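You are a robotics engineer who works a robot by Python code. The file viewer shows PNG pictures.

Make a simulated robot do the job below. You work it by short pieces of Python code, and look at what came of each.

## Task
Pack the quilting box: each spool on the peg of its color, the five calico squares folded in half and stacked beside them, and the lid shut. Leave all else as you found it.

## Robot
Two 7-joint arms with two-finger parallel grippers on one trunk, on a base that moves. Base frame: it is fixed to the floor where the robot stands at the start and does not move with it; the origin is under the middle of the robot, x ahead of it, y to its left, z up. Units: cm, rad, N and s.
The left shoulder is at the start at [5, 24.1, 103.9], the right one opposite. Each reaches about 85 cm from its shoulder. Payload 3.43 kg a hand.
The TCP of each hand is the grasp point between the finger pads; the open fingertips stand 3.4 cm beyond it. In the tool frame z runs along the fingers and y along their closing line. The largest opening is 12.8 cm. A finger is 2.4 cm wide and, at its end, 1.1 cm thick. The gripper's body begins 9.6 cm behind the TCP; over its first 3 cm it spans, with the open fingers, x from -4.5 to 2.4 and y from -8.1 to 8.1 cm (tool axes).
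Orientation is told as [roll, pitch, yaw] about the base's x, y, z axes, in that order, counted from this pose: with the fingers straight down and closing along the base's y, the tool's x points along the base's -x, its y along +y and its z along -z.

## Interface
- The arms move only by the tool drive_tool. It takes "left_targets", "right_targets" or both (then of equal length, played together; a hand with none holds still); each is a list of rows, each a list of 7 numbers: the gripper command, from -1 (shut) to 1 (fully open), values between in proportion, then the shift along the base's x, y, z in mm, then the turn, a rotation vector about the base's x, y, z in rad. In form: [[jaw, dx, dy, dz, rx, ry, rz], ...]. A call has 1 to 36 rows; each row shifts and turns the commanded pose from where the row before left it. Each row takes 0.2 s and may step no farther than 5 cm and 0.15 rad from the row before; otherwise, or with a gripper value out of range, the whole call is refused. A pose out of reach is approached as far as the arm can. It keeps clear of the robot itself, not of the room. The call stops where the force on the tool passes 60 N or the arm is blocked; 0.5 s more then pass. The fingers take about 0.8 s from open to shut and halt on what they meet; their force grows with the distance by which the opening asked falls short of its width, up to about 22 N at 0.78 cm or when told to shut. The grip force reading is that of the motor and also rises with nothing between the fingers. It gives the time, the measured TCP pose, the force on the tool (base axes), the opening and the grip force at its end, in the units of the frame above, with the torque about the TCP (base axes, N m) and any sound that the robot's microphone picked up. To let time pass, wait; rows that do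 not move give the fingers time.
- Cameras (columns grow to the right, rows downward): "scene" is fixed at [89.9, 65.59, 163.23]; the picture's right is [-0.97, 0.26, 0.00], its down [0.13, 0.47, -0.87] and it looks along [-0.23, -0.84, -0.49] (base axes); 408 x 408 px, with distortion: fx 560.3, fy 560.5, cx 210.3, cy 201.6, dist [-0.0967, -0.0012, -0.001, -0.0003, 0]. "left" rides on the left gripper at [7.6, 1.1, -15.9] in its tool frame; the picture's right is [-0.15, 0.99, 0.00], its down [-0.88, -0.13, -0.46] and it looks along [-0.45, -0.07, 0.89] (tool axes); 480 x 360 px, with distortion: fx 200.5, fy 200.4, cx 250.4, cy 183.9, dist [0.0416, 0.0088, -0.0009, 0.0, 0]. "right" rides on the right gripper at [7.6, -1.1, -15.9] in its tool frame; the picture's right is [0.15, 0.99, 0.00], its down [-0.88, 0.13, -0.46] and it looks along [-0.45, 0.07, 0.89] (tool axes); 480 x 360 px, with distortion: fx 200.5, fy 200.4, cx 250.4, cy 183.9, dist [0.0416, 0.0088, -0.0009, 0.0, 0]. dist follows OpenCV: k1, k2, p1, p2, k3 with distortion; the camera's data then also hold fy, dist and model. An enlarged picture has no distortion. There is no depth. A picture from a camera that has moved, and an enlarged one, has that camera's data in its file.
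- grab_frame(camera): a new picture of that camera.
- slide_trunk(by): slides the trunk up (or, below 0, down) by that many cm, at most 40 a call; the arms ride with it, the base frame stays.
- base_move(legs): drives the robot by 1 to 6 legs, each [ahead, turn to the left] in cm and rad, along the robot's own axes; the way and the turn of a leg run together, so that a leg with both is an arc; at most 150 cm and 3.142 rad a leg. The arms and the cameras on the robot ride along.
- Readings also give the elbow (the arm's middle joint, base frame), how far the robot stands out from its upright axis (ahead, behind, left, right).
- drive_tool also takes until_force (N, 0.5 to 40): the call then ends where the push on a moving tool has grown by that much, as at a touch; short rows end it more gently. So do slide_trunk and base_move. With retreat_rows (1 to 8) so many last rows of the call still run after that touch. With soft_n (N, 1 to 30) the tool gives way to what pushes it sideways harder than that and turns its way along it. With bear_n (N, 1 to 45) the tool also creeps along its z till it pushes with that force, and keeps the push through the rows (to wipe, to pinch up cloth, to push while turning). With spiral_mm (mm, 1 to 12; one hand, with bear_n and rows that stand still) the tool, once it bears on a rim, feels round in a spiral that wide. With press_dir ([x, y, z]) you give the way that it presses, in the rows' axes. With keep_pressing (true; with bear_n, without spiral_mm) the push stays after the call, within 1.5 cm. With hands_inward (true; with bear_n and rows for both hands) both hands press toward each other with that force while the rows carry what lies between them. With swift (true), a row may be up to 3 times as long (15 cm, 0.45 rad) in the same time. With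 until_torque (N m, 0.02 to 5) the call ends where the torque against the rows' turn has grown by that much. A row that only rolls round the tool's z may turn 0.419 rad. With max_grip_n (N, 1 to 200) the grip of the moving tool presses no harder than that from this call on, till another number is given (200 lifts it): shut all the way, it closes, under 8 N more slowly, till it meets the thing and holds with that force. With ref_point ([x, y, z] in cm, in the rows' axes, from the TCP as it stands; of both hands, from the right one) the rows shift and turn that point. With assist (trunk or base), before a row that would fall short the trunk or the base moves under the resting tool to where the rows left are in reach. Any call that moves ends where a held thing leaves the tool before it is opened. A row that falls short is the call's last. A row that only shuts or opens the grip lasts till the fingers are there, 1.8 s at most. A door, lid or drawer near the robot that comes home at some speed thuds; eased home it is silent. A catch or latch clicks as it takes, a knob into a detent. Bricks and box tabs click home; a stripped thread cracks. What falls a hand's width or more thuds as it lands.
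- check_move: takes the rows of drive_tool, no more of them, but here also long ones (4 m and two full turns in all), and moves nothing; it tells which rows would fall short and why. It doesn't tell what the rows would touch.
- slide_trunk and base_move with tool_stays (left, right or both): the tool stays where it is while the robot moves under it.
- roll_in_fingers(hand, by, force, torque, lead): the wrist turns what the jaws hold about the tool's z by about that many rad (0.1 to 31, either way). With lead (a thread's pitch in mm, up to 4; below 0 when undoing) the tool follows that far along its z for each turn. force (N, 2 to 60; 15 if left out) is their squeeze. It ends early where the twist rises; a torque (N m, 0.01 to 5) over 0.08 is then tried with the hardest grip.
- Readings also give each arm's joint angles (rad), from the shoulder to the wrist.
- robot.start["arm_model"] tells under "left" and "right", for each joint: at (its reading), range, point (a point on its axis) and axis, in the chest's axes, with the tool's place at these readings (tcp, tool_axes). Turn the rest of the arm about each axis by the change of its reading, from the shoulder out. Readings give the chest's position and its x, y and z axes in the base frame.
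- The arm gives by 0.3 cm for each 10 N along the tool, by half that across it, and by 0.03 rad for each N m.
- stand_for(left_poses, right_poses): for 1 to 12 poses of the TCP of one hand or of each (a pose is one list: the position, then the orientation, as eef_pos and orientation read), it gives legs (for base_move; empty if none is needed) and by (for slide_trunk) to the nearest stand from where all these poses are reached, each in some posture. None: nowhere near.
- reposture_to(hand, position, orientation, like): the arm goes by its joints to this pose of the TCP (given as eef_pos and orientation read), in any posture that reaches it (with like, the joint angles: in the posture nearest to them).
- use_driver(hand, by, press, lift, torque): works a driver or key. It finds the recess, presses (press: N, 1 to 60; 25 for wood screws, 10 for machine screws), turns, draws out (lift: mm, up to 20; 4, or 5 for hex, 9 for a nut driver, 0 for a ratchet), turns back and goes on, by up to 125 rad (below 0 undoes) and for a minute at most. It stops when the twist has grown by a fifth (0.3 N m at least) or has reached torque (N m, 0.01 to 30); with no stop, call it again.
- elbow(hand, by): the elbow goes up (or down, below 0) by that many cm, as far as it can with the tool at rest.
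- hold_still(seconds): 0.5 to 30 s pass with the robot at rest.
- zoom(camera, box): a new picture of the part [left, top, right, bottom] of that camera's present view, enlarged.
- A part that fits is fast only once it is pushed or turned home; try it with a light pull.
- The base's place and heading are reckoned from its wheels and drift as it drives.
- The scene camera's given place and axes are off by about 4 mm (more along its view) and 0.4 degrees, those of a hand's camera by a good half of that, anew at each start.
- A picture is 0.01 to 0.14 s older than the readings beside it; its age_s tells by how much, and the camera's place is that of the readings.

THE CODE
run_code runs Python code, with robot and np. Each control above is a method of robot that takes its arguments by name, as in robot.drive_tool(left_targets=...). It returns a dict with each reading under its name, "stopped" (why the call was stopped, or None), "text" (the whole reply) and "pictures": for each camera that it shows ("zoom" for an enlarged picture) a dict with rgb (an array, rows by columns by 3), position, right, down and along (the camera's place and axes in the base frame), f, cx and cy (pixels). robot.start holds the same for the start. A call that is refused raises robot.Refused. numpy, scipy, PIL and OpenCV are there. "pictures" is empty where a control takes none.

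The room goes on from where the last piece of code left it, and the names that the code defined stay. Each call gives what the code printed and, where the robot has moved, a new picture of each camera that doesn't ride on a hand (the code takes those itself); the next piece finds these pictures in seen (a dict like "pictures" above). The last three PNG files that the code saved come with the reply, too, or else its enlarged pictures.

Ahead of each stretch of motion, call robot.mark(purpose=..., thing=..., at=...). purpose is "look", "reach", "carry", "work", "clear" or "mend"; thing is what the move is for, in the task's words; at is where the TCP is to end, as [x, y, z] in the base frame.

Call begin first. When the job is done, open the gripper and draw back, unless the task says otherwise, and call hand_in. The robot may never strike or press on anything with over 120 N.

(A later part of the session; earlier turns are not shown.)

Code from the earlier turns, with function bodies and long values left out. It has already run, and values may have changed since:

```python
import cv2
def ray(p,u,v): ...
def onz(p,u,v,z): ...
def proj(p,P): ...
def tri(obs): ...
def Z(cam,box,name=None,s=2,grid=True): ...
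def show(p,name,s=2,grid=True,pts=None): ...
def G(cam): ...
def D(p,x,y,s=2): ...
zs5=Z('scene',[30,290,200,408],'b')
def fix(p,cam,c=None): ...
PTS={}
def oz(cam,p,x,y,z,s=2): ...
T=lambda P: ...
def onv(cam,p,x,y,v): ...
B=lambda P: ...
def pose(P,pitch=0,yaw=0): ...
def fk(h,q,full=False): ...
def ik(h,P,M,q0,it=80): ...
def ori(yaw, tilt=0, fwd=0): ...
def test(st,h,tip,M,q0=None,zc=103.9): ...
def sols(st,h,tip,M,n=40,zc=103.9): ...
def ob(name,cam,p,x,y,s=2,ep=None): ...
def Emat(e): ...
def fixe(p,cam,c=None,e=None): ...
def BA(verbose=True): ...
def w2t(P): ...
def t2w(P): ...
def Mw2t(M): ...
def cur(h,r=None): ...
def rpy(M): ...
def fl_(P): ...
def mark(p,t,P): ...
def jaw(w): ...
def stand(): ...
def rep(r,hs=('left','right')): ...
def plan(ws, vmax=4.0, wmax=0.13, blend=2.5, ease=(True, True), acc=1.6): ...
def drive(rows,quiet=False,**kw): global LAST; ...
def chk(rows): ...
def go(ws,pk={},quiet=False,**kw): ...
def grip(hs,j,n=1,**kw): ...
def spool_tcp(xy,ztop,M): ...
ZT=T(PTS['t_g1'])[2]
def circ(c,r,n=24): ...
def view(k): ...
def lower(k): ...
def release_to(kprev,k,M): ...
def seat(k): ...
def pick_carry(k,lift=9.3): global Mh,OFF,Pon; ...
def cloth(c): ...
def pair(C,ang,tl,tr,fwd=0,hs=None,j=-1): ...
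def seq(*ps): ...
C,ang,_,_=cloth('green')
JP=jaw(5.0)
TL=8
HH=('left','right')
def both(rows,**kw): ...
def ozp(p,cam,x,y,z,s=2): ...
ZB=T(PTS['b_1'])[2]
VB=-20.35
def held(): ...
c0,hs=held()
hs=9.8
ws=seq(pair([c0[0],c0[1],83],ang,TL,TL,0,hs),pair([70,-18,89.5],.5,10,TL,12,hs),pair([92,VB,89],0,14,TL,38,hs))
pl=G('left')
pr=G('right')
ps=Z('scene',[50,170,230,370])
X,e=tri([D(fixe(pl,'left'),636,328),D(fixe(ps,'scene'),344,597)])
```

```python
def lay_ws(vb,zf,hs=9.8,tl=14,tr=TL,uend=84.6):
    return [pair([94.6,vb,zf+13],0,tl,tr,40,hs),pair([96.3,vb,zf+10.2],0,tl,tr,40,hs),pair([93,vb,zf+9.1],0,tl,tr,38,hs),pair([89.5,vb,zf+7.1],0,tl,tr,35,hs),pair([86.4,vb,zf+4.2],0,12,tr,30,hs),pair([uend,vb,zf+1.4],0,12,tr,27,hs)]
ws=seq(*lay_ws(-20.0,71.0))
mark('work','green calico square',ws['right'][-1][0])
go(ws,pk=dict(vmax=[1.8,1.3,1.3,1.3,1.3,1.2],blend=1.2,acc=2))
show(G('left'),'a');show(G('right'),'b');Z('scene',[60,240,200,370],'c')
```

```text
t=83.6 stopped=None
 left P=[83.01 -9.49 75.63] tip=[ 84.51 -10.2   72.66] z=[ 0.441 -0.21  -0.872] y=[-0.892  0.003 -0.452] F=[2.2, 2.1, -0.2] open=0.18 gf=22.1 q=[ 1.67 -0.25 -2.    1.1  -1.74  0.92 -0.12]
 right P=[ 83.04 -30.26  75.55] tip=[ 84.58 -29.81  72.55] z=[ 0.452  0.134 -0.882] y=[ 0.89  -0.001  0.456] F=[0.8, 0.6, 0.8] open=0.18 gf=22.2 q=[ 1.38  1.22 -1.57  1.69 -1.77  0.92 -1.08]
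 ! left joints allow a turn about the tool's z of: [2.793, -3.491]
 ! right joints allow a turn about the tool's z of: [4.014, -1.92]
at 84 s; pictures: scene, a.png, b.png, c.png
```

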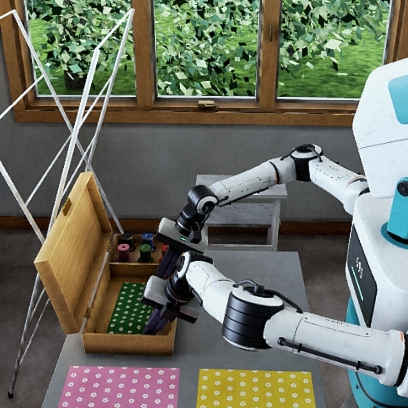

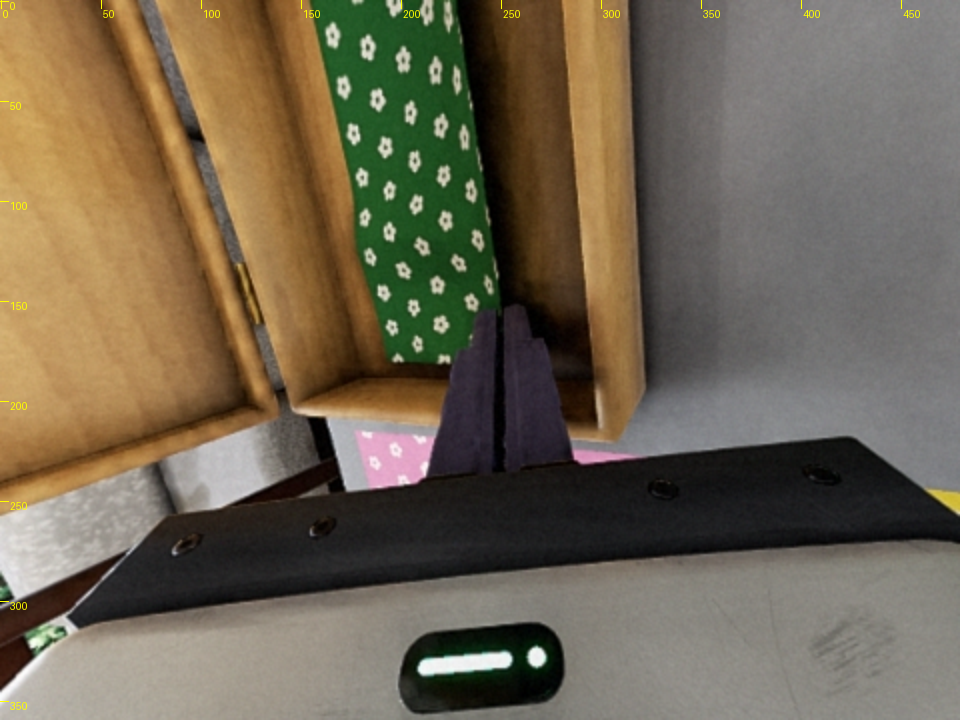

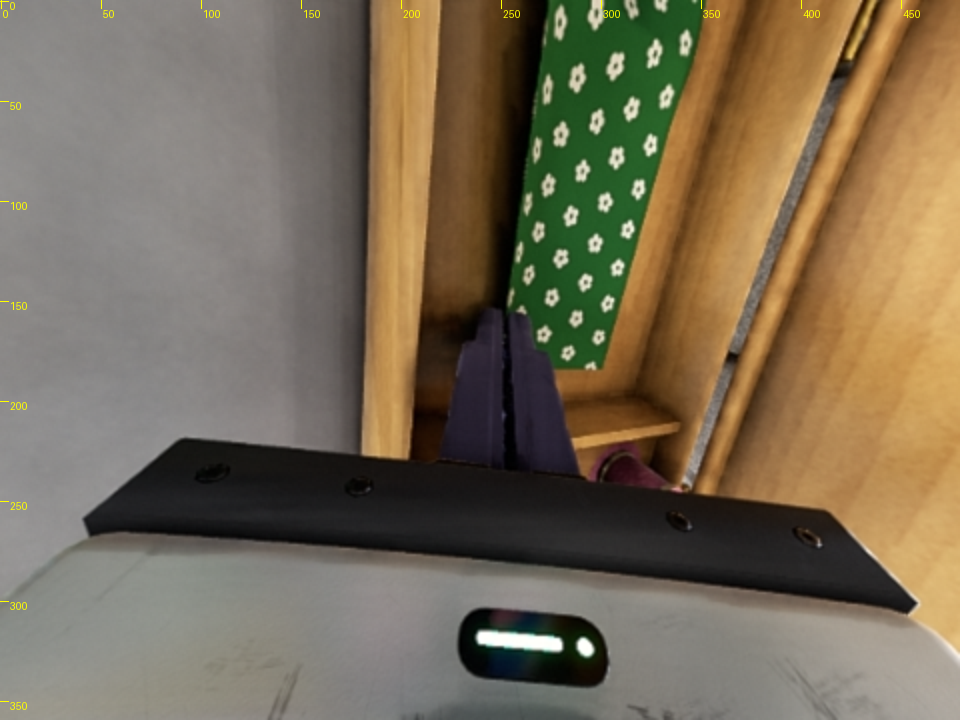

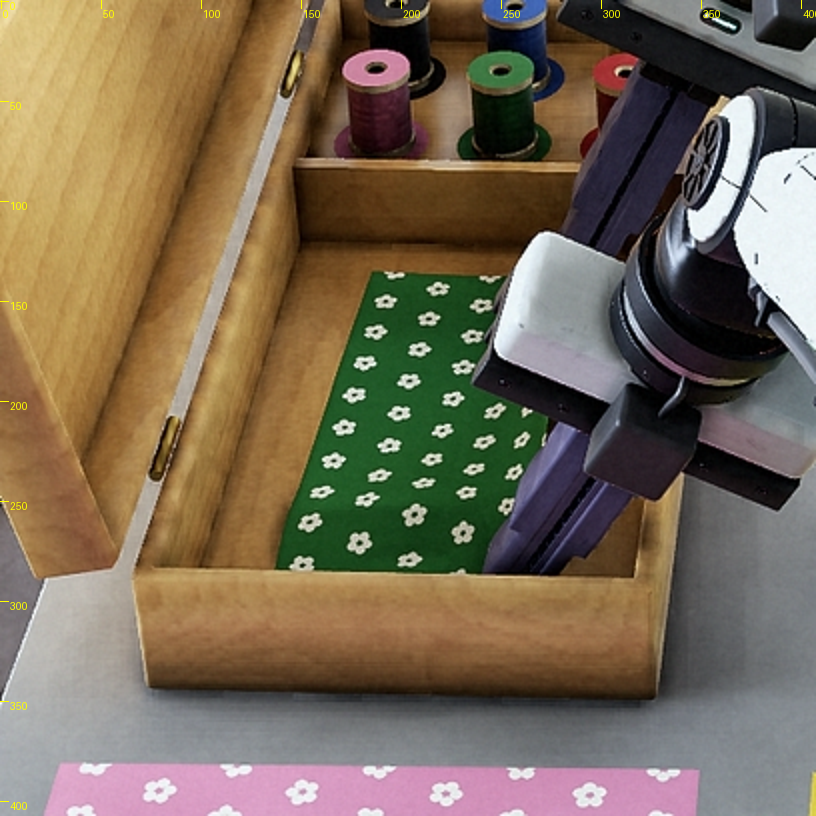

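```python
Z('scene',[100,280,165,345],'a');Z('left',[130,0,290,200],'b');Z('right',[230,0,390,200],'c')
pl=G('left');pr=G('right')
print(ozp(pl,'left',387,361,71.1),ozp(pr,'right',603,369,71.1))
```

```text
[95.029 -8.199 71.1  ] [ 93.864 -32.91   71.1  ]
at 84 s; pictures: a.png, b.png, c.png
```

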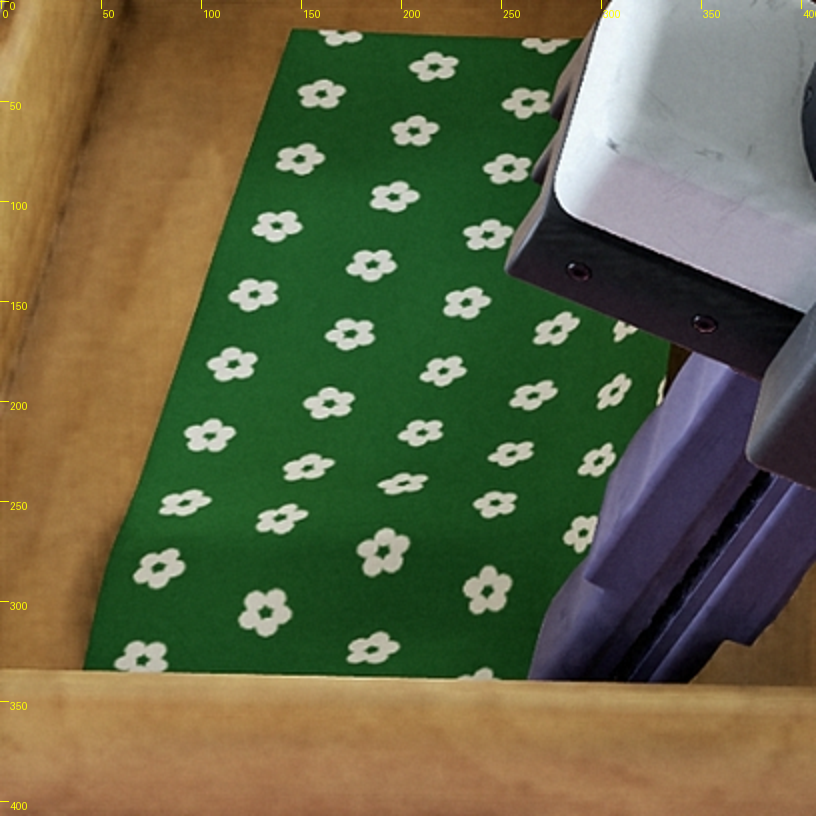

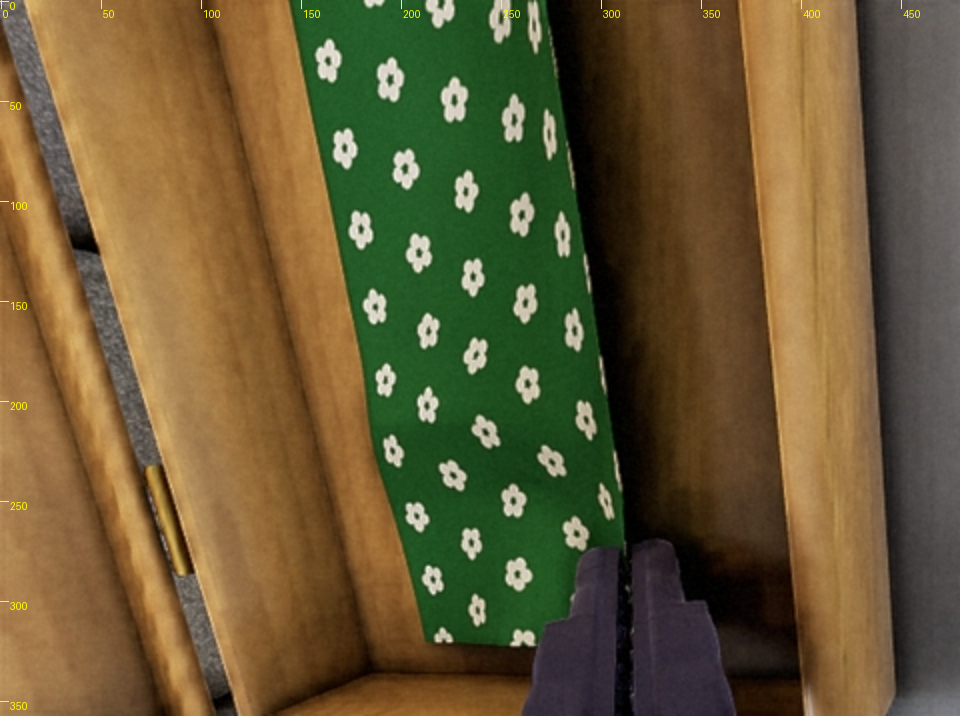

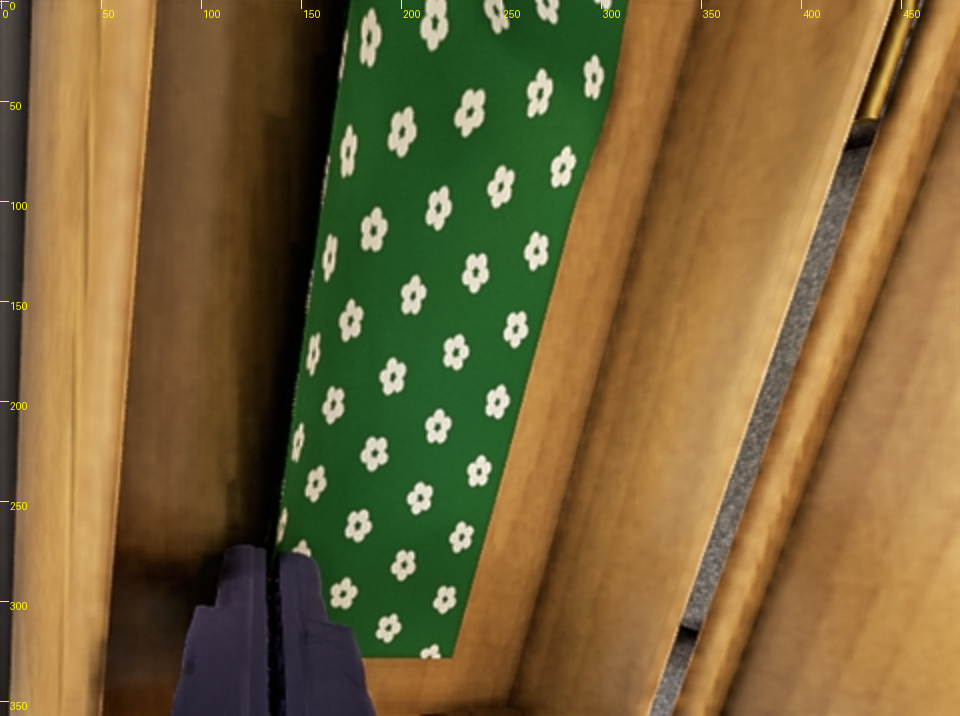

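```python
from scipy import ndimage as ndi
def flowers(p,bg,dbg=None,amin=12):
    im=p['rgb'].astype(float);r,g,b=im[...,0],im[...,1],im[...,2]
    hsv=cv2.cvtColor(p['rgb'],cv2.COLOR_RGB2HSV).astype(int);H,S,V=hsv[...,0],hsv[...,1],hsv[...,2]
    lo,hi={'green':(45,90),'yellow':(21,35),'red':(170,186),'pink':(150,175),'blue':(100,125)}[bg]
    Hh=np.where(H<10,H+180,H) if bg=='red' else H
    m=(Hh>=lo)&(Hh<=hi)&(S>(60 if bg=='pink' else 110))
    m=ndi.binary_opening(m)
    holes=ndi.binary_fill_holes(m)&~m
    holes=ndi.binary_fill_holes(ndi.binary_closing(holes))
    lab,n=ndi.label(holes);out=[]
    for i in range(1,n+1):
        ys,xs=np.nonzero(lab==i)
        if amin<len(ys)<2500: out.append((xs.mean(),ys.mean(),len(ys)))
    return out
zA=fixe(Z('scene',[100,280,165,345]),'scene');zB=fixe(Z('left',[130,0,330,200]),'left');zC=fixe(Z('right',[200,0,400,200]),'right')
fA,fB,fC=[flowers(z,'green') for z in(zA,zB,zC)];print(len(fA),len(fB),len(fC))
res=[]
for a in fA:
    for nm,z,F in(('L',zB,fB),('R',zC,fC)):
        best=None
        for b in F:
            X,e=tri([(zA,a[0],a[1]),(z,b[0],b[1])]);X=T(X)
            if 70.7<X[2]<73.3 and e[0]<.12 and(best is None or e[0]<best[1]):best=(X,e[0])
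        if best: res.append((nm,*best[0].round(2),round(best[1],3)))
for r_ in sorted(res,key=lambda r:(round(r[1]/1.2),r[2])):print(*r_)
```

```text
29 33 32
L 85.22 -19.22 72.3 0.089
R 85.16 -19.04 72.4 0.042
L 86.93 -22.67 71.04 0.102
R 86.86 -22.48 71.13 0.045
L 87.07 -20.38 71.19 0.097
R 87.01 -20.21 71.28 0.043
L 87.17 -18.12 71.59 0.097
R 87.12 -17.98 71.66 0.047
L 87.16 -15.94 72.15 0.096
L 87.04 -13.8 71.81 0.092
L 88.98 -23.86 70.73 0.106
R 88.93 -23.69 70.8 0.048
L 89.1 -21.59 70.79 0.105
R 89.05 -21.43 70.86 0.047
L 89.22 -19.33 71.05 0.096
R 89.16 -19.18 71.12 0.046
L 89.21 -17.13 71.61 0.095
R 89.16 -16.99 71.67 0.047
L 89.27 -14.94 71.74 0.102
L 89.18 -12.8 71.15 0.091
R 90.79 -31.75 70.75 0.051
R 90.89 -29.49 70.74 0.052
R 90.98 -27.21 70.75 0.049
L 91.15 -25.08 70.71 0.109
R 91.1 -24.92 70.76 0.047
L 91.22 -22.8 70.72 0.108
R 91.17 -22.65 70.77 0.046
L 91.3 -20.52 70.77 0.102
R 91.25 -20.39 70.82 0.048
L 91.36 -18.27 71.0 0.103
R 91.31 -18.14 71.05 0.045
L 91.49 -16.05 71.57 0.107
R 91.44 -15.94 71.61 0.055
L 91.46 -13.87 71.1 0.101
R 93.11 -30.7 70.76 0.048
R 93.19 -28.43 70.76 0.049
L 93.34 -26.29 70.74 0.117
R 93.3 -26.15 70.77 0.053
L 93.44 -24.01 70.73 0.111
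R 93.4 -23.87 70.77 0.048
L 93.5 -21.74 70.74 0.111
R 93.45 -21.61 70.77 0.047
L 93.58 -19.46 70.76 0.11
R 93.53 -19.34 70.8 0.052
L 93.67 -17.2 70.94 0.102
R 93.62 -17.09 70.97 0.046
L 93.73 -14.94 71.22 0.109
R 93.69 -14.84 71.25 0.06
at 84 s; pictures: 171_zoom.png, 172_zoom.png, 173_zoom.png
```

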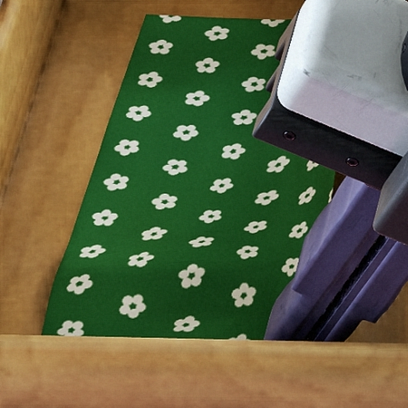

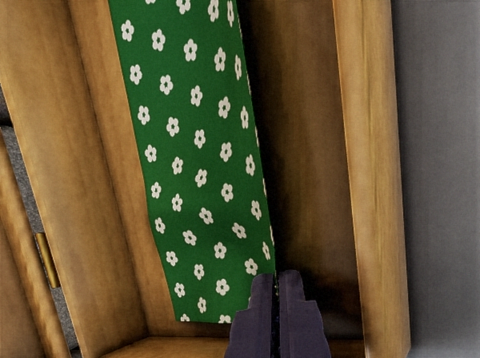

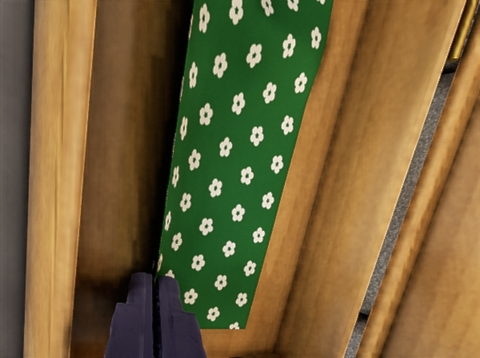

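```python
ws=seq(pair([83.2,-20.0,71.8],0,12,TL,18,9.95))
go(ws,pk=dict(vmax=.7,wmax=.06,acc=1))
def survey(bg,boxA=[100,280,170,350],zr=(70.3,74),pr_=True):
    zA=fixe(Z('scene',boxA),'scene');zB=fixe(Z('left',[130,0,330,200]),'left');zC=fixe(Z('right',[200,0,400,200]),'right')
    fA,fB,fC=[flowers(z,bg) for z in(zA,zB,zC)];res=[]
    for a in fA:
        best=None
        for nm,z,F in(('L',zB,fB),('R',zC,fC)):
            for b in F:
                X,e=tri([(zA,a[0],a[1]),(z,b[0],b[1])]);X=T(X)
                if zr[0]<X[2]<zr[1] and e[0]<.13 and(best is None or e[0]<best[1]):best=(X,e[0])
        if best: res.append(tuple(best[0].round(1)))
    rows={}
    for r_ in sorted(res,key=lambda r:r[1]): rows.setdefault(round(r_[0]/2.15),[]).append(r_)
    for k in sorted(rows):print(' '.join('(%.1f %.1f %.2f)'%r_ for r_ in rows[k]))
    show(zA,'a');show(zB,'b');show(zC,'c')
survey('green')
```

```text
t=85.3 stopped=None
 left P=[82.18 -9.32 75.16] tip=[ 83.22 -10.02  72.  ] z=[ 0.305 -0.207 -0.93 ] y=[-0.95  -0.002 -0.311] F=[2.1, 1.9, 0.4] open=0.18 gf=21.7 q=[ 1.62 -0.25 -1.92  0.98 -1.57  1.   -0.31]
 right P=[ 82.19 -30.35  75.12] tip=[ 83.23 -29.87  71.92] z=[ 0.307  0.142 -0.941] y=[ 0.951 -0.001  0.31 ] F=[1.1, 0.9, 1.2] open=0.18 gf=22.2 q=[ 1.41  1.15 -1.56  1.58 -1.64  1.09 -1.16]
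 ! left joints allow a turn about the tool's z of: [2.618, -3.316]
 ! right joints allow a turn about the tool's z of: [4.189, -1.745]
(85.5 -20.2 71.10) (85.5 -17.9 71.30) (85.5 -15.9 71.50) (85.3 -13.7 71.30)
(87.6 -21.4 70.80) (87.6 -19.1 71.00) (87.5 -16.9 71.40) (87.6 -14.8 71.30)
(89.6 -31.6 70.70) (89.6 -29.3 70.80) (89.7 -27.1 70.80) (89.7 -24.8 70.80) (89.7 -22.5 70.70) (89.7 -20.3 70.80) (89.7 -18.0 71.00) (89.8 -15.8 71.40) (89.8 -13.7 70.80)
(91.9 -30.5 70.70) (91.9 -28.2 70.80) (92.0 -26.0 70.80) (92.0 -23.7 70.80) (92.0 -21.4 70.80) (92.0 -19.2 70.80) (92.0 -16.9 71.20) (92.0 -14.7 71.00)
at 85 s; pictures: scene, a.png, b.png, c.png
```

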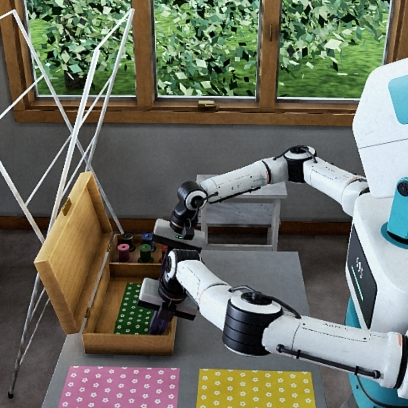

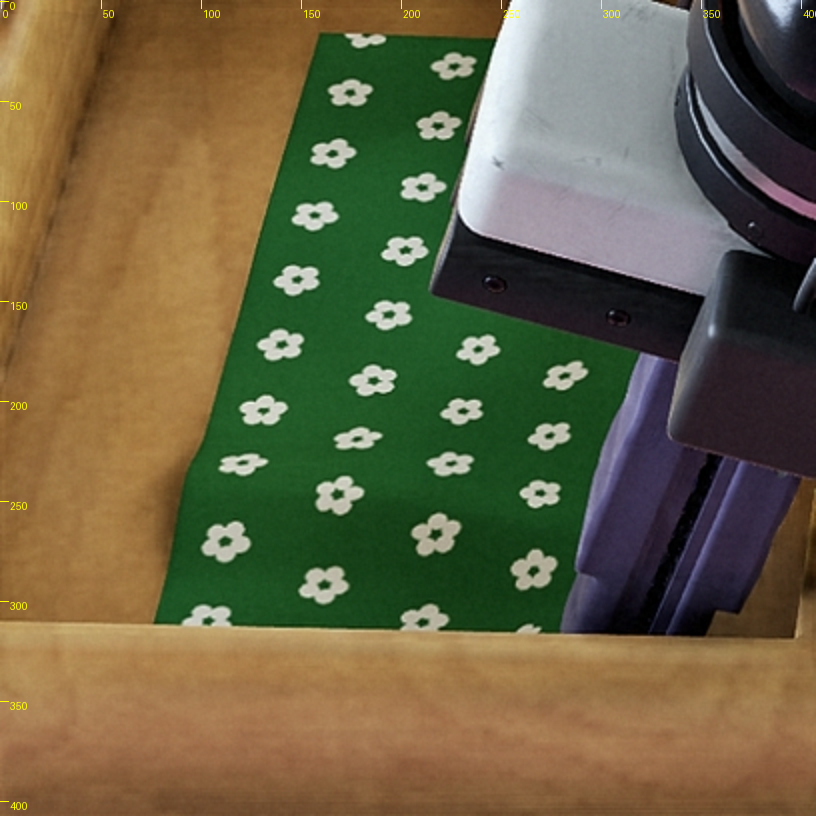

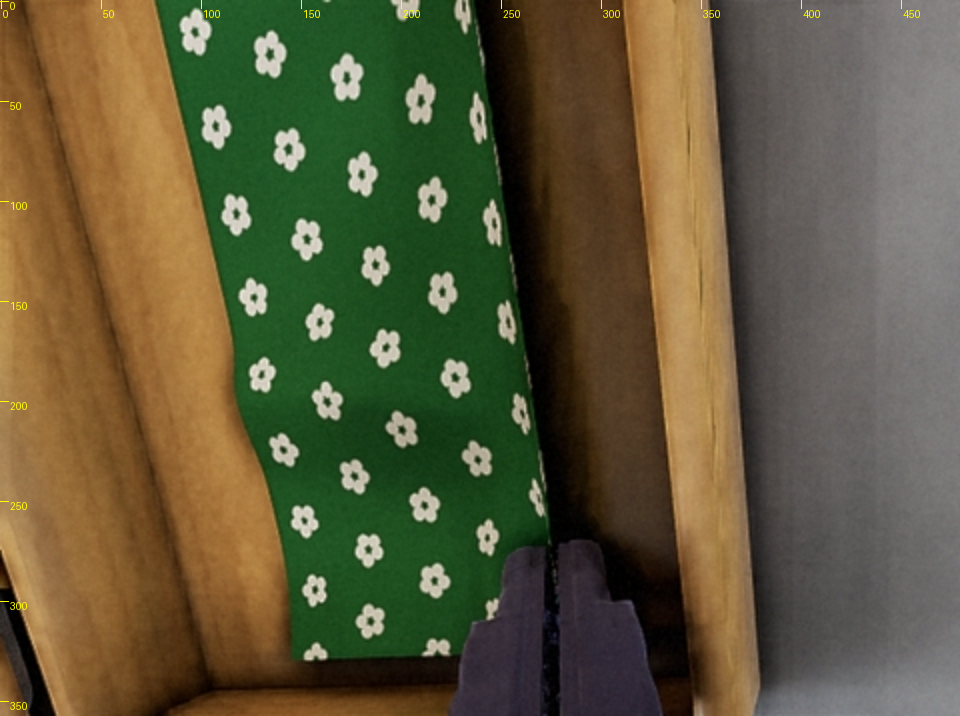

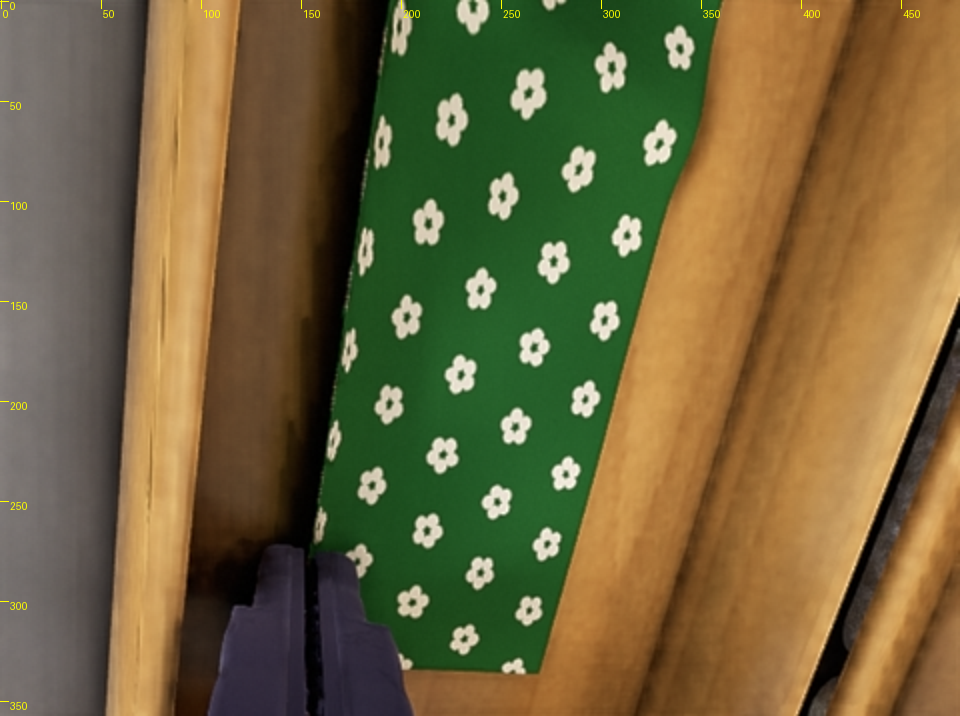

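```python
JL=jaw(1.7)
def let_go(c,vb,u,z,fw=18,tl=12,tr=TL):
    up=pair([u-1.2,vb,z+9.5],0,tl,tr,fw,9.9,JL)
    mark('clear',c+' calico square',up['right'][0])
    rows,_=plan(seq(pair([u+.45,vb,z+.15],0,tl,tr,fw,9.95,JL)),vmax=.3,ease=(False,False))
    drive(rows,quiet=True)
    go(seq(pair([u-.5,vb,z+3.2],0,tl,tr,fw,9.95,JL),up),pk=dict(vmax=[1.2,2.5],blend=1.5,acc=1.6))
let_go('green',-20.0,83.2,71.8)
show(G('left'),'a');show(G('right'),'b');Z('scene',[80,255,190,365],'c')
```

```text
t=88.3 stopped=None
 left P=[80.97 -9.41 84.67] tip=[ 81.99 -10.12  81.51] z=[ 0.3   -0.209 -0.931] y=[-0.952  0.003 -0.307] F=[2.1, 2.4, -1.3] open=1.68 gf=0.0 q=[ 1.79 -0.21 -1.8   1.06 -1.49  1.14 -0.31]
 right P=[ 80.98 -30.39  84.66] tip=[ 82.02 -29.9   81.46] z=[ 0.308  0.142 -0.941] y=[ 0.95  -0.002  0.311] F=[0.5, 1.2, -0.3] open=1.68 gf=0.0 q=[ 1.55  1.2  -1.45  1.65 -1.58  1.32 -1.14]
 ! left joints allow a turn about the tool's z of: [2.618, -3.316]
 ! right joints allow a turn about the tool's z of: [4.014, -1.745]
at 88 s; pictures: scene, a.png, b.png, c.png
```

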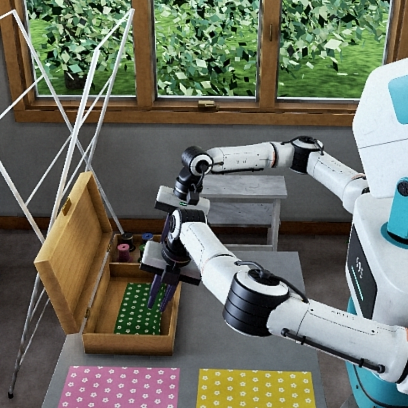

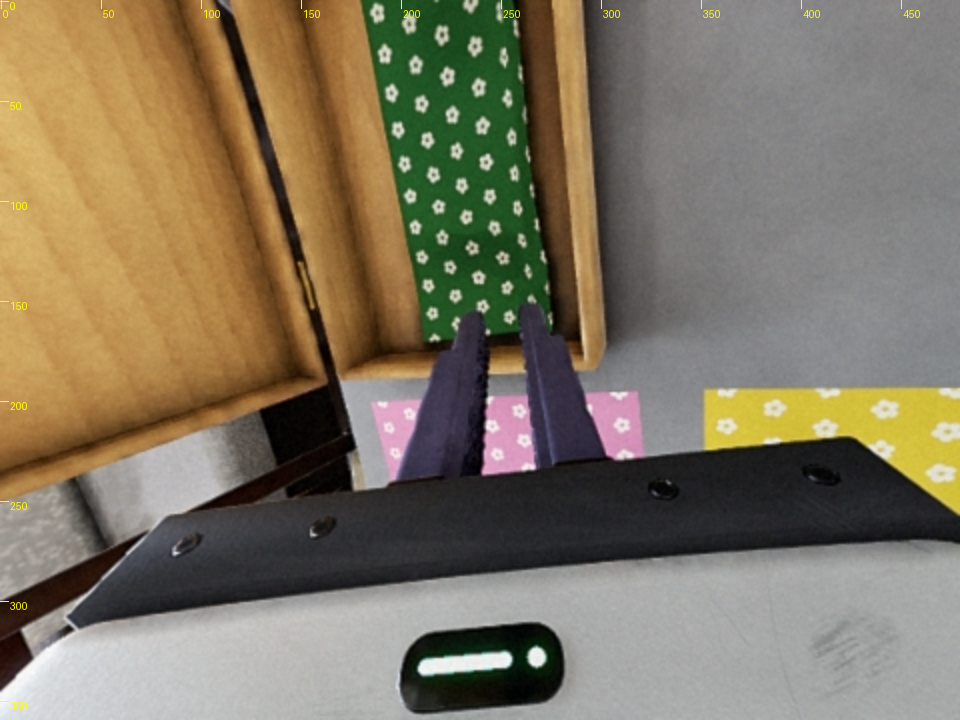

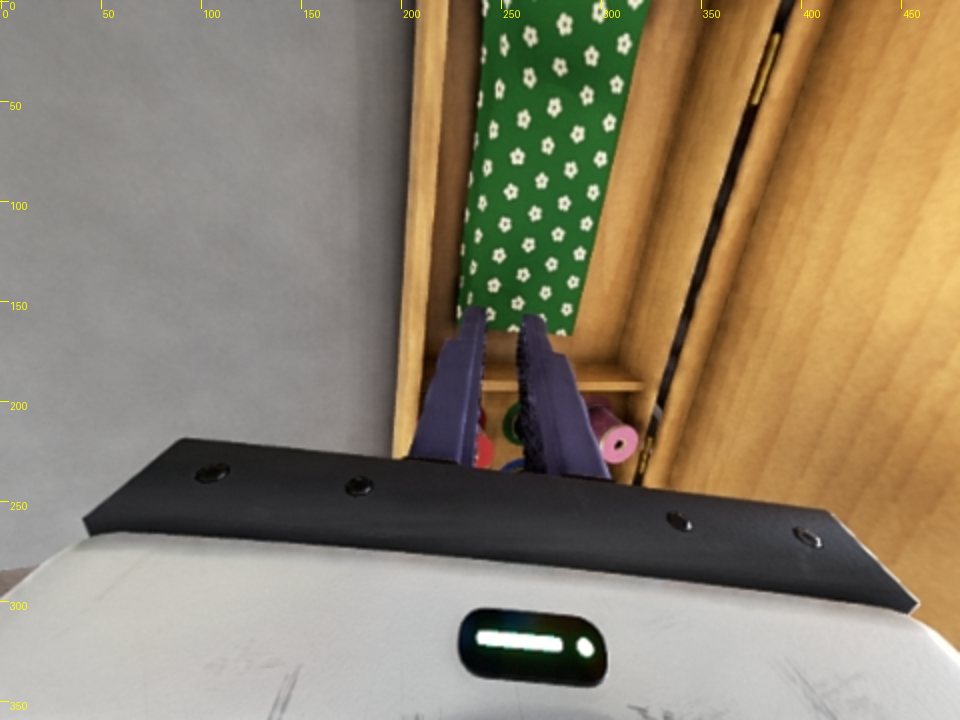

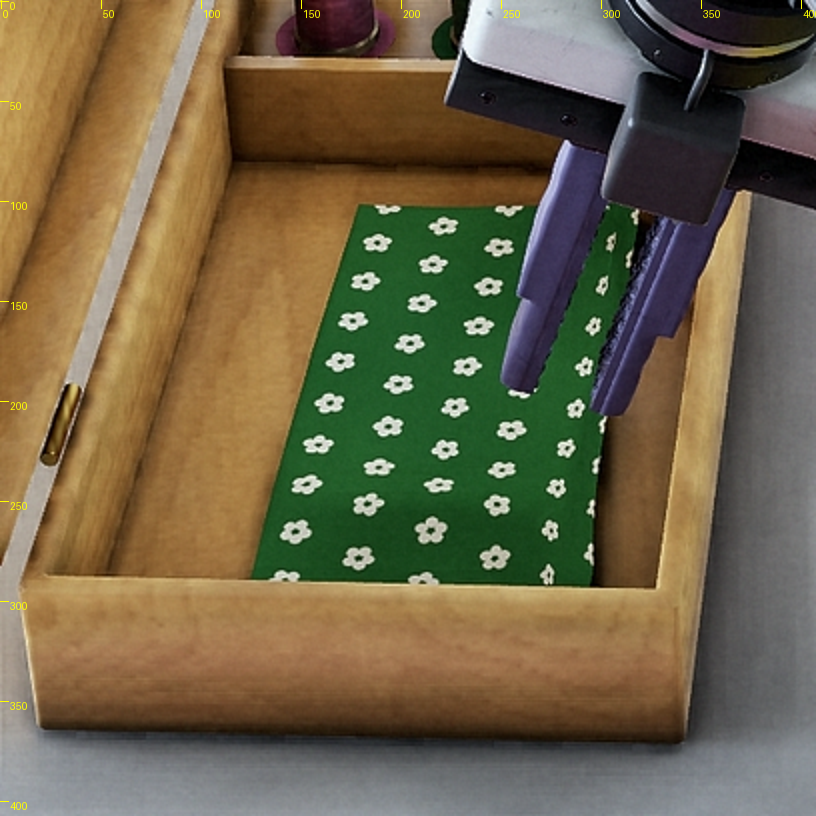

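```python
survey('green',boxA=[105,275,175,345],zr=(70.3,74.5))
```

```text
(82.6 -27.7 73.00)
(83.1 -27.9 70.90) (83.2 -25.7 70.90) (83.3 -23.4 70.90) (82.9 -18.8 72.90) (83.5 -16.8 71.10) (83.0 -16.7 72.90) (83.4 -14.6 71.20)
(85.5 -20.2 70.70) (85.5 -17.9 70.90) (85.3 -15.7 71.20) (85.2 -13.6 70.80)
(87.2 -30.3 70.70) (87.3 -28.1 70.70) (87.4 -25.8 70.70) (87.5 -23.6 70.70) (87.6 -21.3 70.70) (87.6 -19.1 70.70) (87.5 -16.9 71.10) (87.4 -14.6 71.00)
(89.5 -29.3 70.70) (89.6 -27.0 70.70) (89.7 -24.7 70.70) (89.7 -22.5 70.70) (89.7 -20.2 70.70) (89.7 -18.0 70.80) (89.7 -15.7 71.10) (89.7 -13.5 70.80)
(91.7 -30.5 70.70) (91.8 -28.2 70.70) (91.9 -25.9 70.70) (92.0 -23.7 70.70) (92.0 -21.4 70.70) (92.0 -19.1 70.80) (92.0 -16.9 71.00) (92.0 -14.6 70.90)
at 88 s; pictures: a.png, b.png, c.png
```

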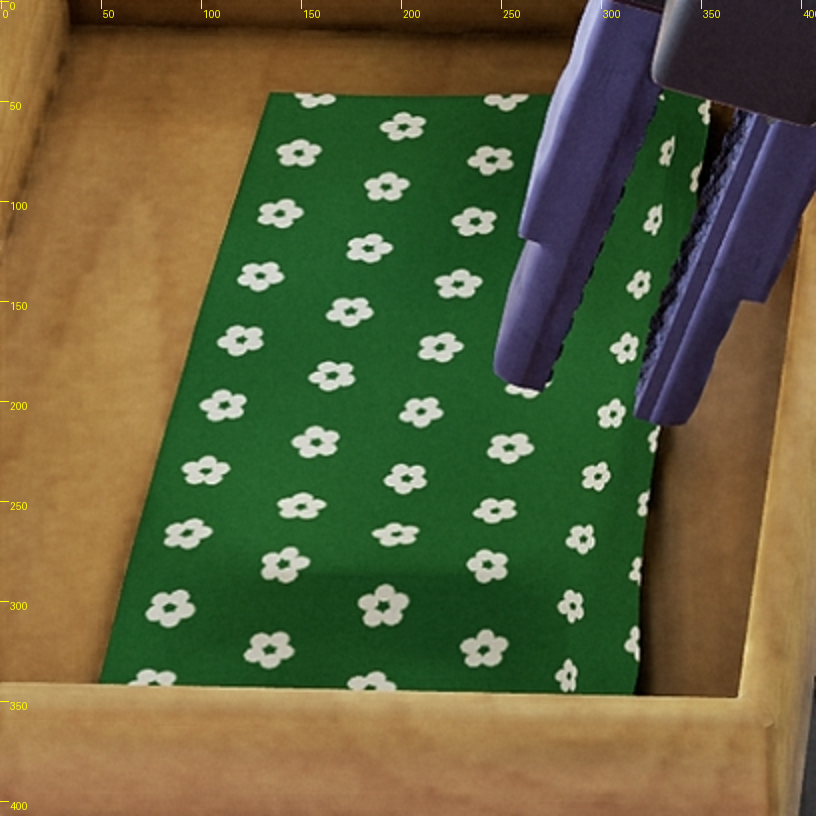

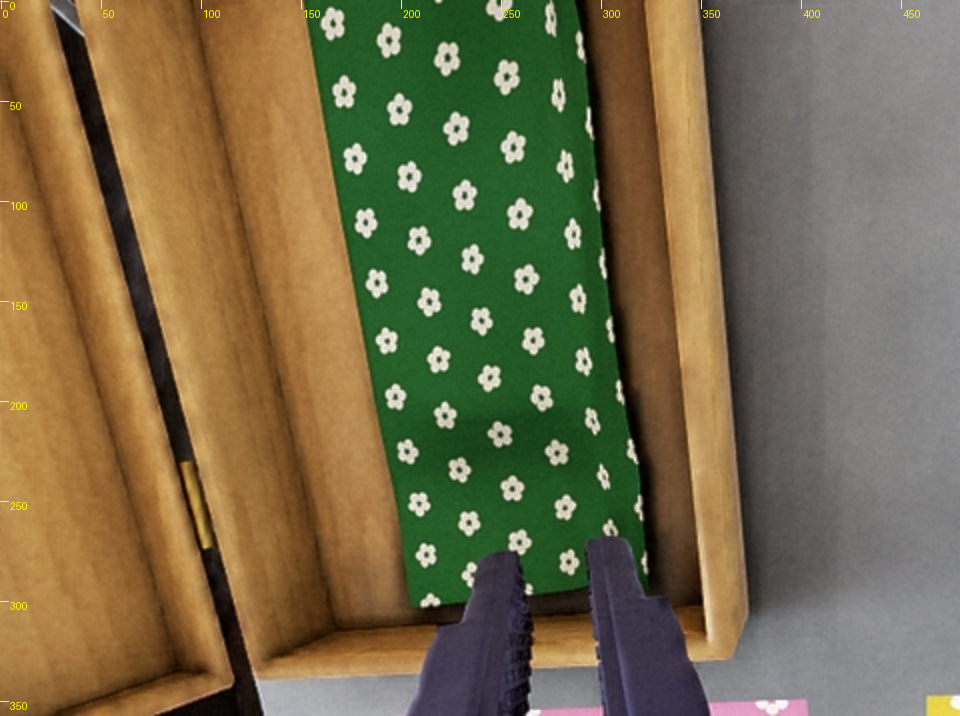

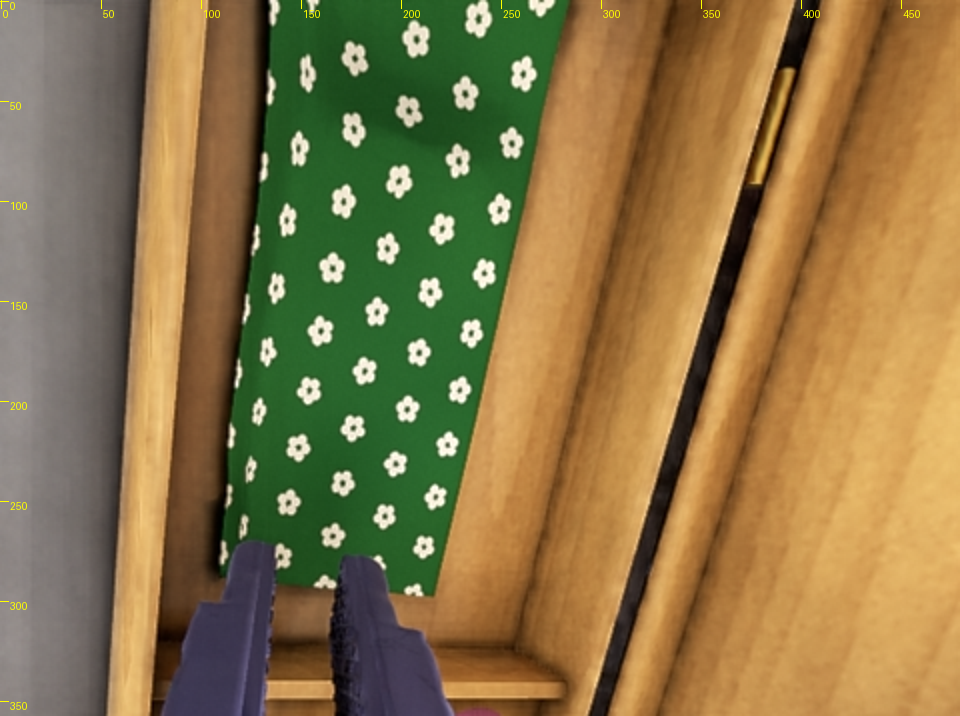

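```python
JC=jaw(0.0)
a=pair([82.7,-20.2,73.3],0,10,TL,10,9.3,-1);b=pair([82.1,-20.2,71.2],0,10,TL,10,9.3,-1)
mark('work','green calico square',b['right'][0])
go(seq(a,b),pk=dict(vmax=[2.2,.9],blend=1,acc=1.5))
both([[-1,0,0,0,0,0,0]]*4,bear_n=6)
show(G('left'),'b');show(G('right'),'c');Z('scene',[105,275,175,345],'a')
```

```text
Traceback (most recent call last):
  File "code37", line 5, in <module>
    go(seq(a,b),pk=dict(vmax=[2.2,.9],blend=1,acc=1.5))
    ~~^^^^^^^^^^^^^^^^^^^^^^^^^^^^^^^^^^^^^^^^^^^^^^^^^
  File "code14", line 59, in go
    if 'every row is in reach' not in t: raise Exception(t)
                                         ^^^^^^^^^^^^^^^^^^
Exception: left hand would fall short: row 4, 5 (row 4: the arm would meet the robot's body; short by 1.3 cm and 0.017 rad; no clear posture reaches the last pose from here; it does with the base 10.0 cm ahead and 0.0 to the left; it does with the tool turned by [-0.087, -0.244, 0.052] rad about the base axes; with assist the robot looks for a place from which the rows are in reach)
at 88 s; pictures: scene
```

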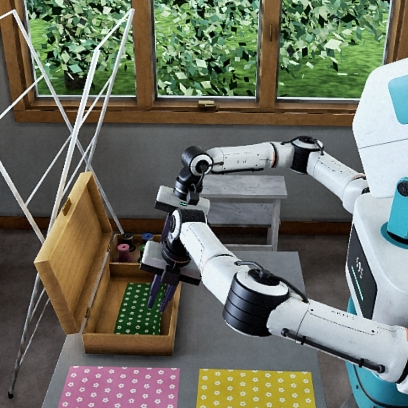

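```python
for fw in (8,11,14):
  for tl in (12,16,20):
    a=pair([82.8,-20.2,73.3],0,tl,TL,fw,9.5,-1);b=pair([82.3,-20.2,70.6],0,tl,TL,fw,9.5,-1)
    rows,_=plan(seq(a,b),vmax=[2.2,.9],blend=1,acc=1.5);print(fw,tl,chk(rows)[:110])
```

```text
8 12 left hand would fall short: row 5 (row 5: the arm would meet the robot's body; short by 1.7 cm and 0.035 rad; 
8 16 every row is in reach
8 20 every row is in reach
11 12 every row is in reach
11 16 every row is in reach
11 20 every row is in reach
14 12 every row is in reach
14 16 every row is in reach
14 20 every row is in reach
at 88 s; pictures: scene
```

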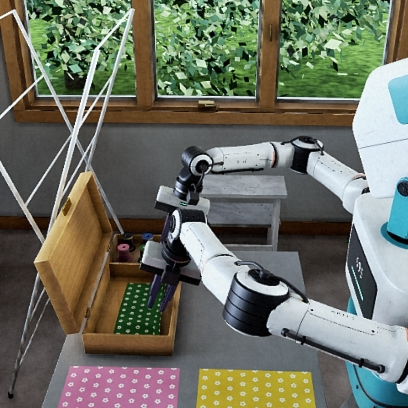

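```python
a=pair([82.8,-20.2,73.3],0,16,TL,9,9.5,-1);b=pair([82.3,-20.2,71.2],0,16,TL,9,9.5,-1)
mark('work','green calico square',b['right'][0])
go(seq(a,b),pk=dict(vmax=[2.2,.9],blend=1,acc=1.5))
both([[-1,0,0,0,0,0,0]]*4,bear_n=6)
show(G('left'),'b');show(G('right'),'c');Z('scene',[105,275,175,345],'a')
```

```text
t=90.1 stopped=None
 left P=[81.78 -9.82 74.69] tip=[ 82.29 -10.75  71.46] z=[ 0.15  -0.273 -0.95 ] y=[-0.988 -0.004 -0.155] F=[1.3, 1.3, 1.0] open=0.0 gf=17.5 q=[ 1.54 -0.26 -1.81  0.81 -1.44  1.07 -0.52]
 right P=[ 81.72 -30.17  74.59] tip=[ 82.25 -29.69  71.27] z=[ 0.157  0.141 -0.977] y=[ 0.987 -0.001  0.159] F=[0.9, -0.1, 2.6] open=0.0 gf=17.1 q=[ 1.42  1.06 -1.55  1.44 -1.55  1.25 -1.21]
 ! left joints allow a turn about the tool's z of: [2.443, -3.491]
 ! right joints allow a turn about the tool's z of: [4.189, -1.745]
t=91.2 stopped=None
 left P=[81.82 -9.89 74.36] tip=[ 82.33 -10.82  71.13] z=[ 0.15  -0.274 -0.95 ] y=[-0.988 -0.002 -0.155] F=[-0.3, 2.3, 0.9] open=0.0 gf=17.9 q=[ 1.53 -0.27 -1.81  0.8  -1.44  1.06 -0.53]
 right P=[ 81.79 -30.17  74.27] tip=[ 82.32 -29.69  70.95] z=[ 0.157  0.141 -0.977] y=[ 0.987 -0.001  0.159] F=[-0.3, -0.3, 2.8] open=0.0 gf=17.6 q=[ 1.42  1.05 -1.56  1.43 -1.56  1.24 -1.22]
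 ! left joints allow a turn about the tool's z of: [2.443, -3.491]
 ! right joints allow a turn about the tool's z of: [4.189, -1.745]
at 92 s; pictures: scene, b.png, c.png, a.png
```

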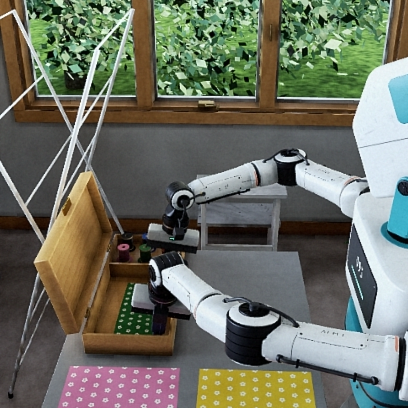

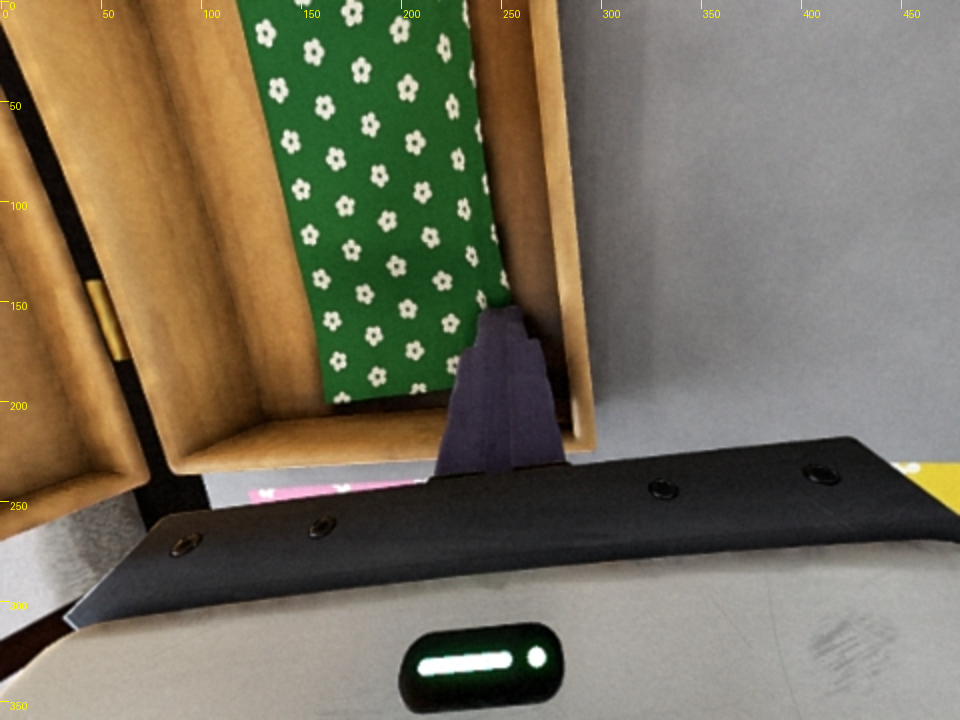

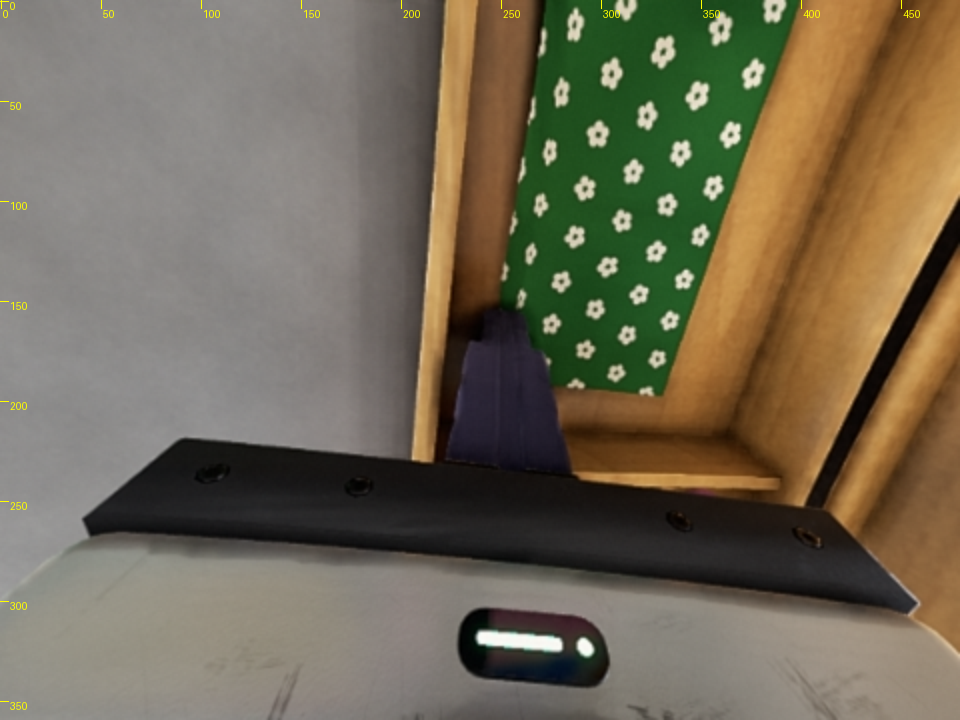

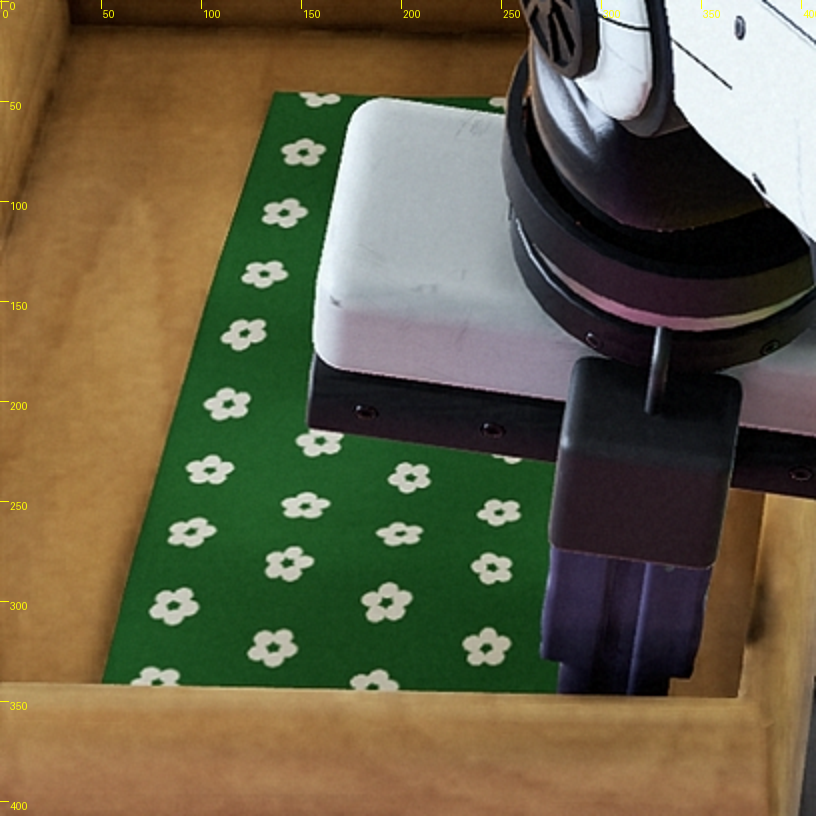

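```python
zB=fixe(Z('left',[180,0,300,90]),'left');zC=fixe(Z('right',[230,0,350,90]),'right')
pts=[B([81.8,v,70.8]) for v in np.arange(-24,-15,1.)]
show(zB,'a',pts=pts);show(zC,'b',pts=pts)
print(T(zB['position']),T(zC['position']))
```

```text
[ 78.212 -12.843  91.37 ] [ 77.917 -24.728  90.921]
at 92 s; pictures: a.png, b.png
```

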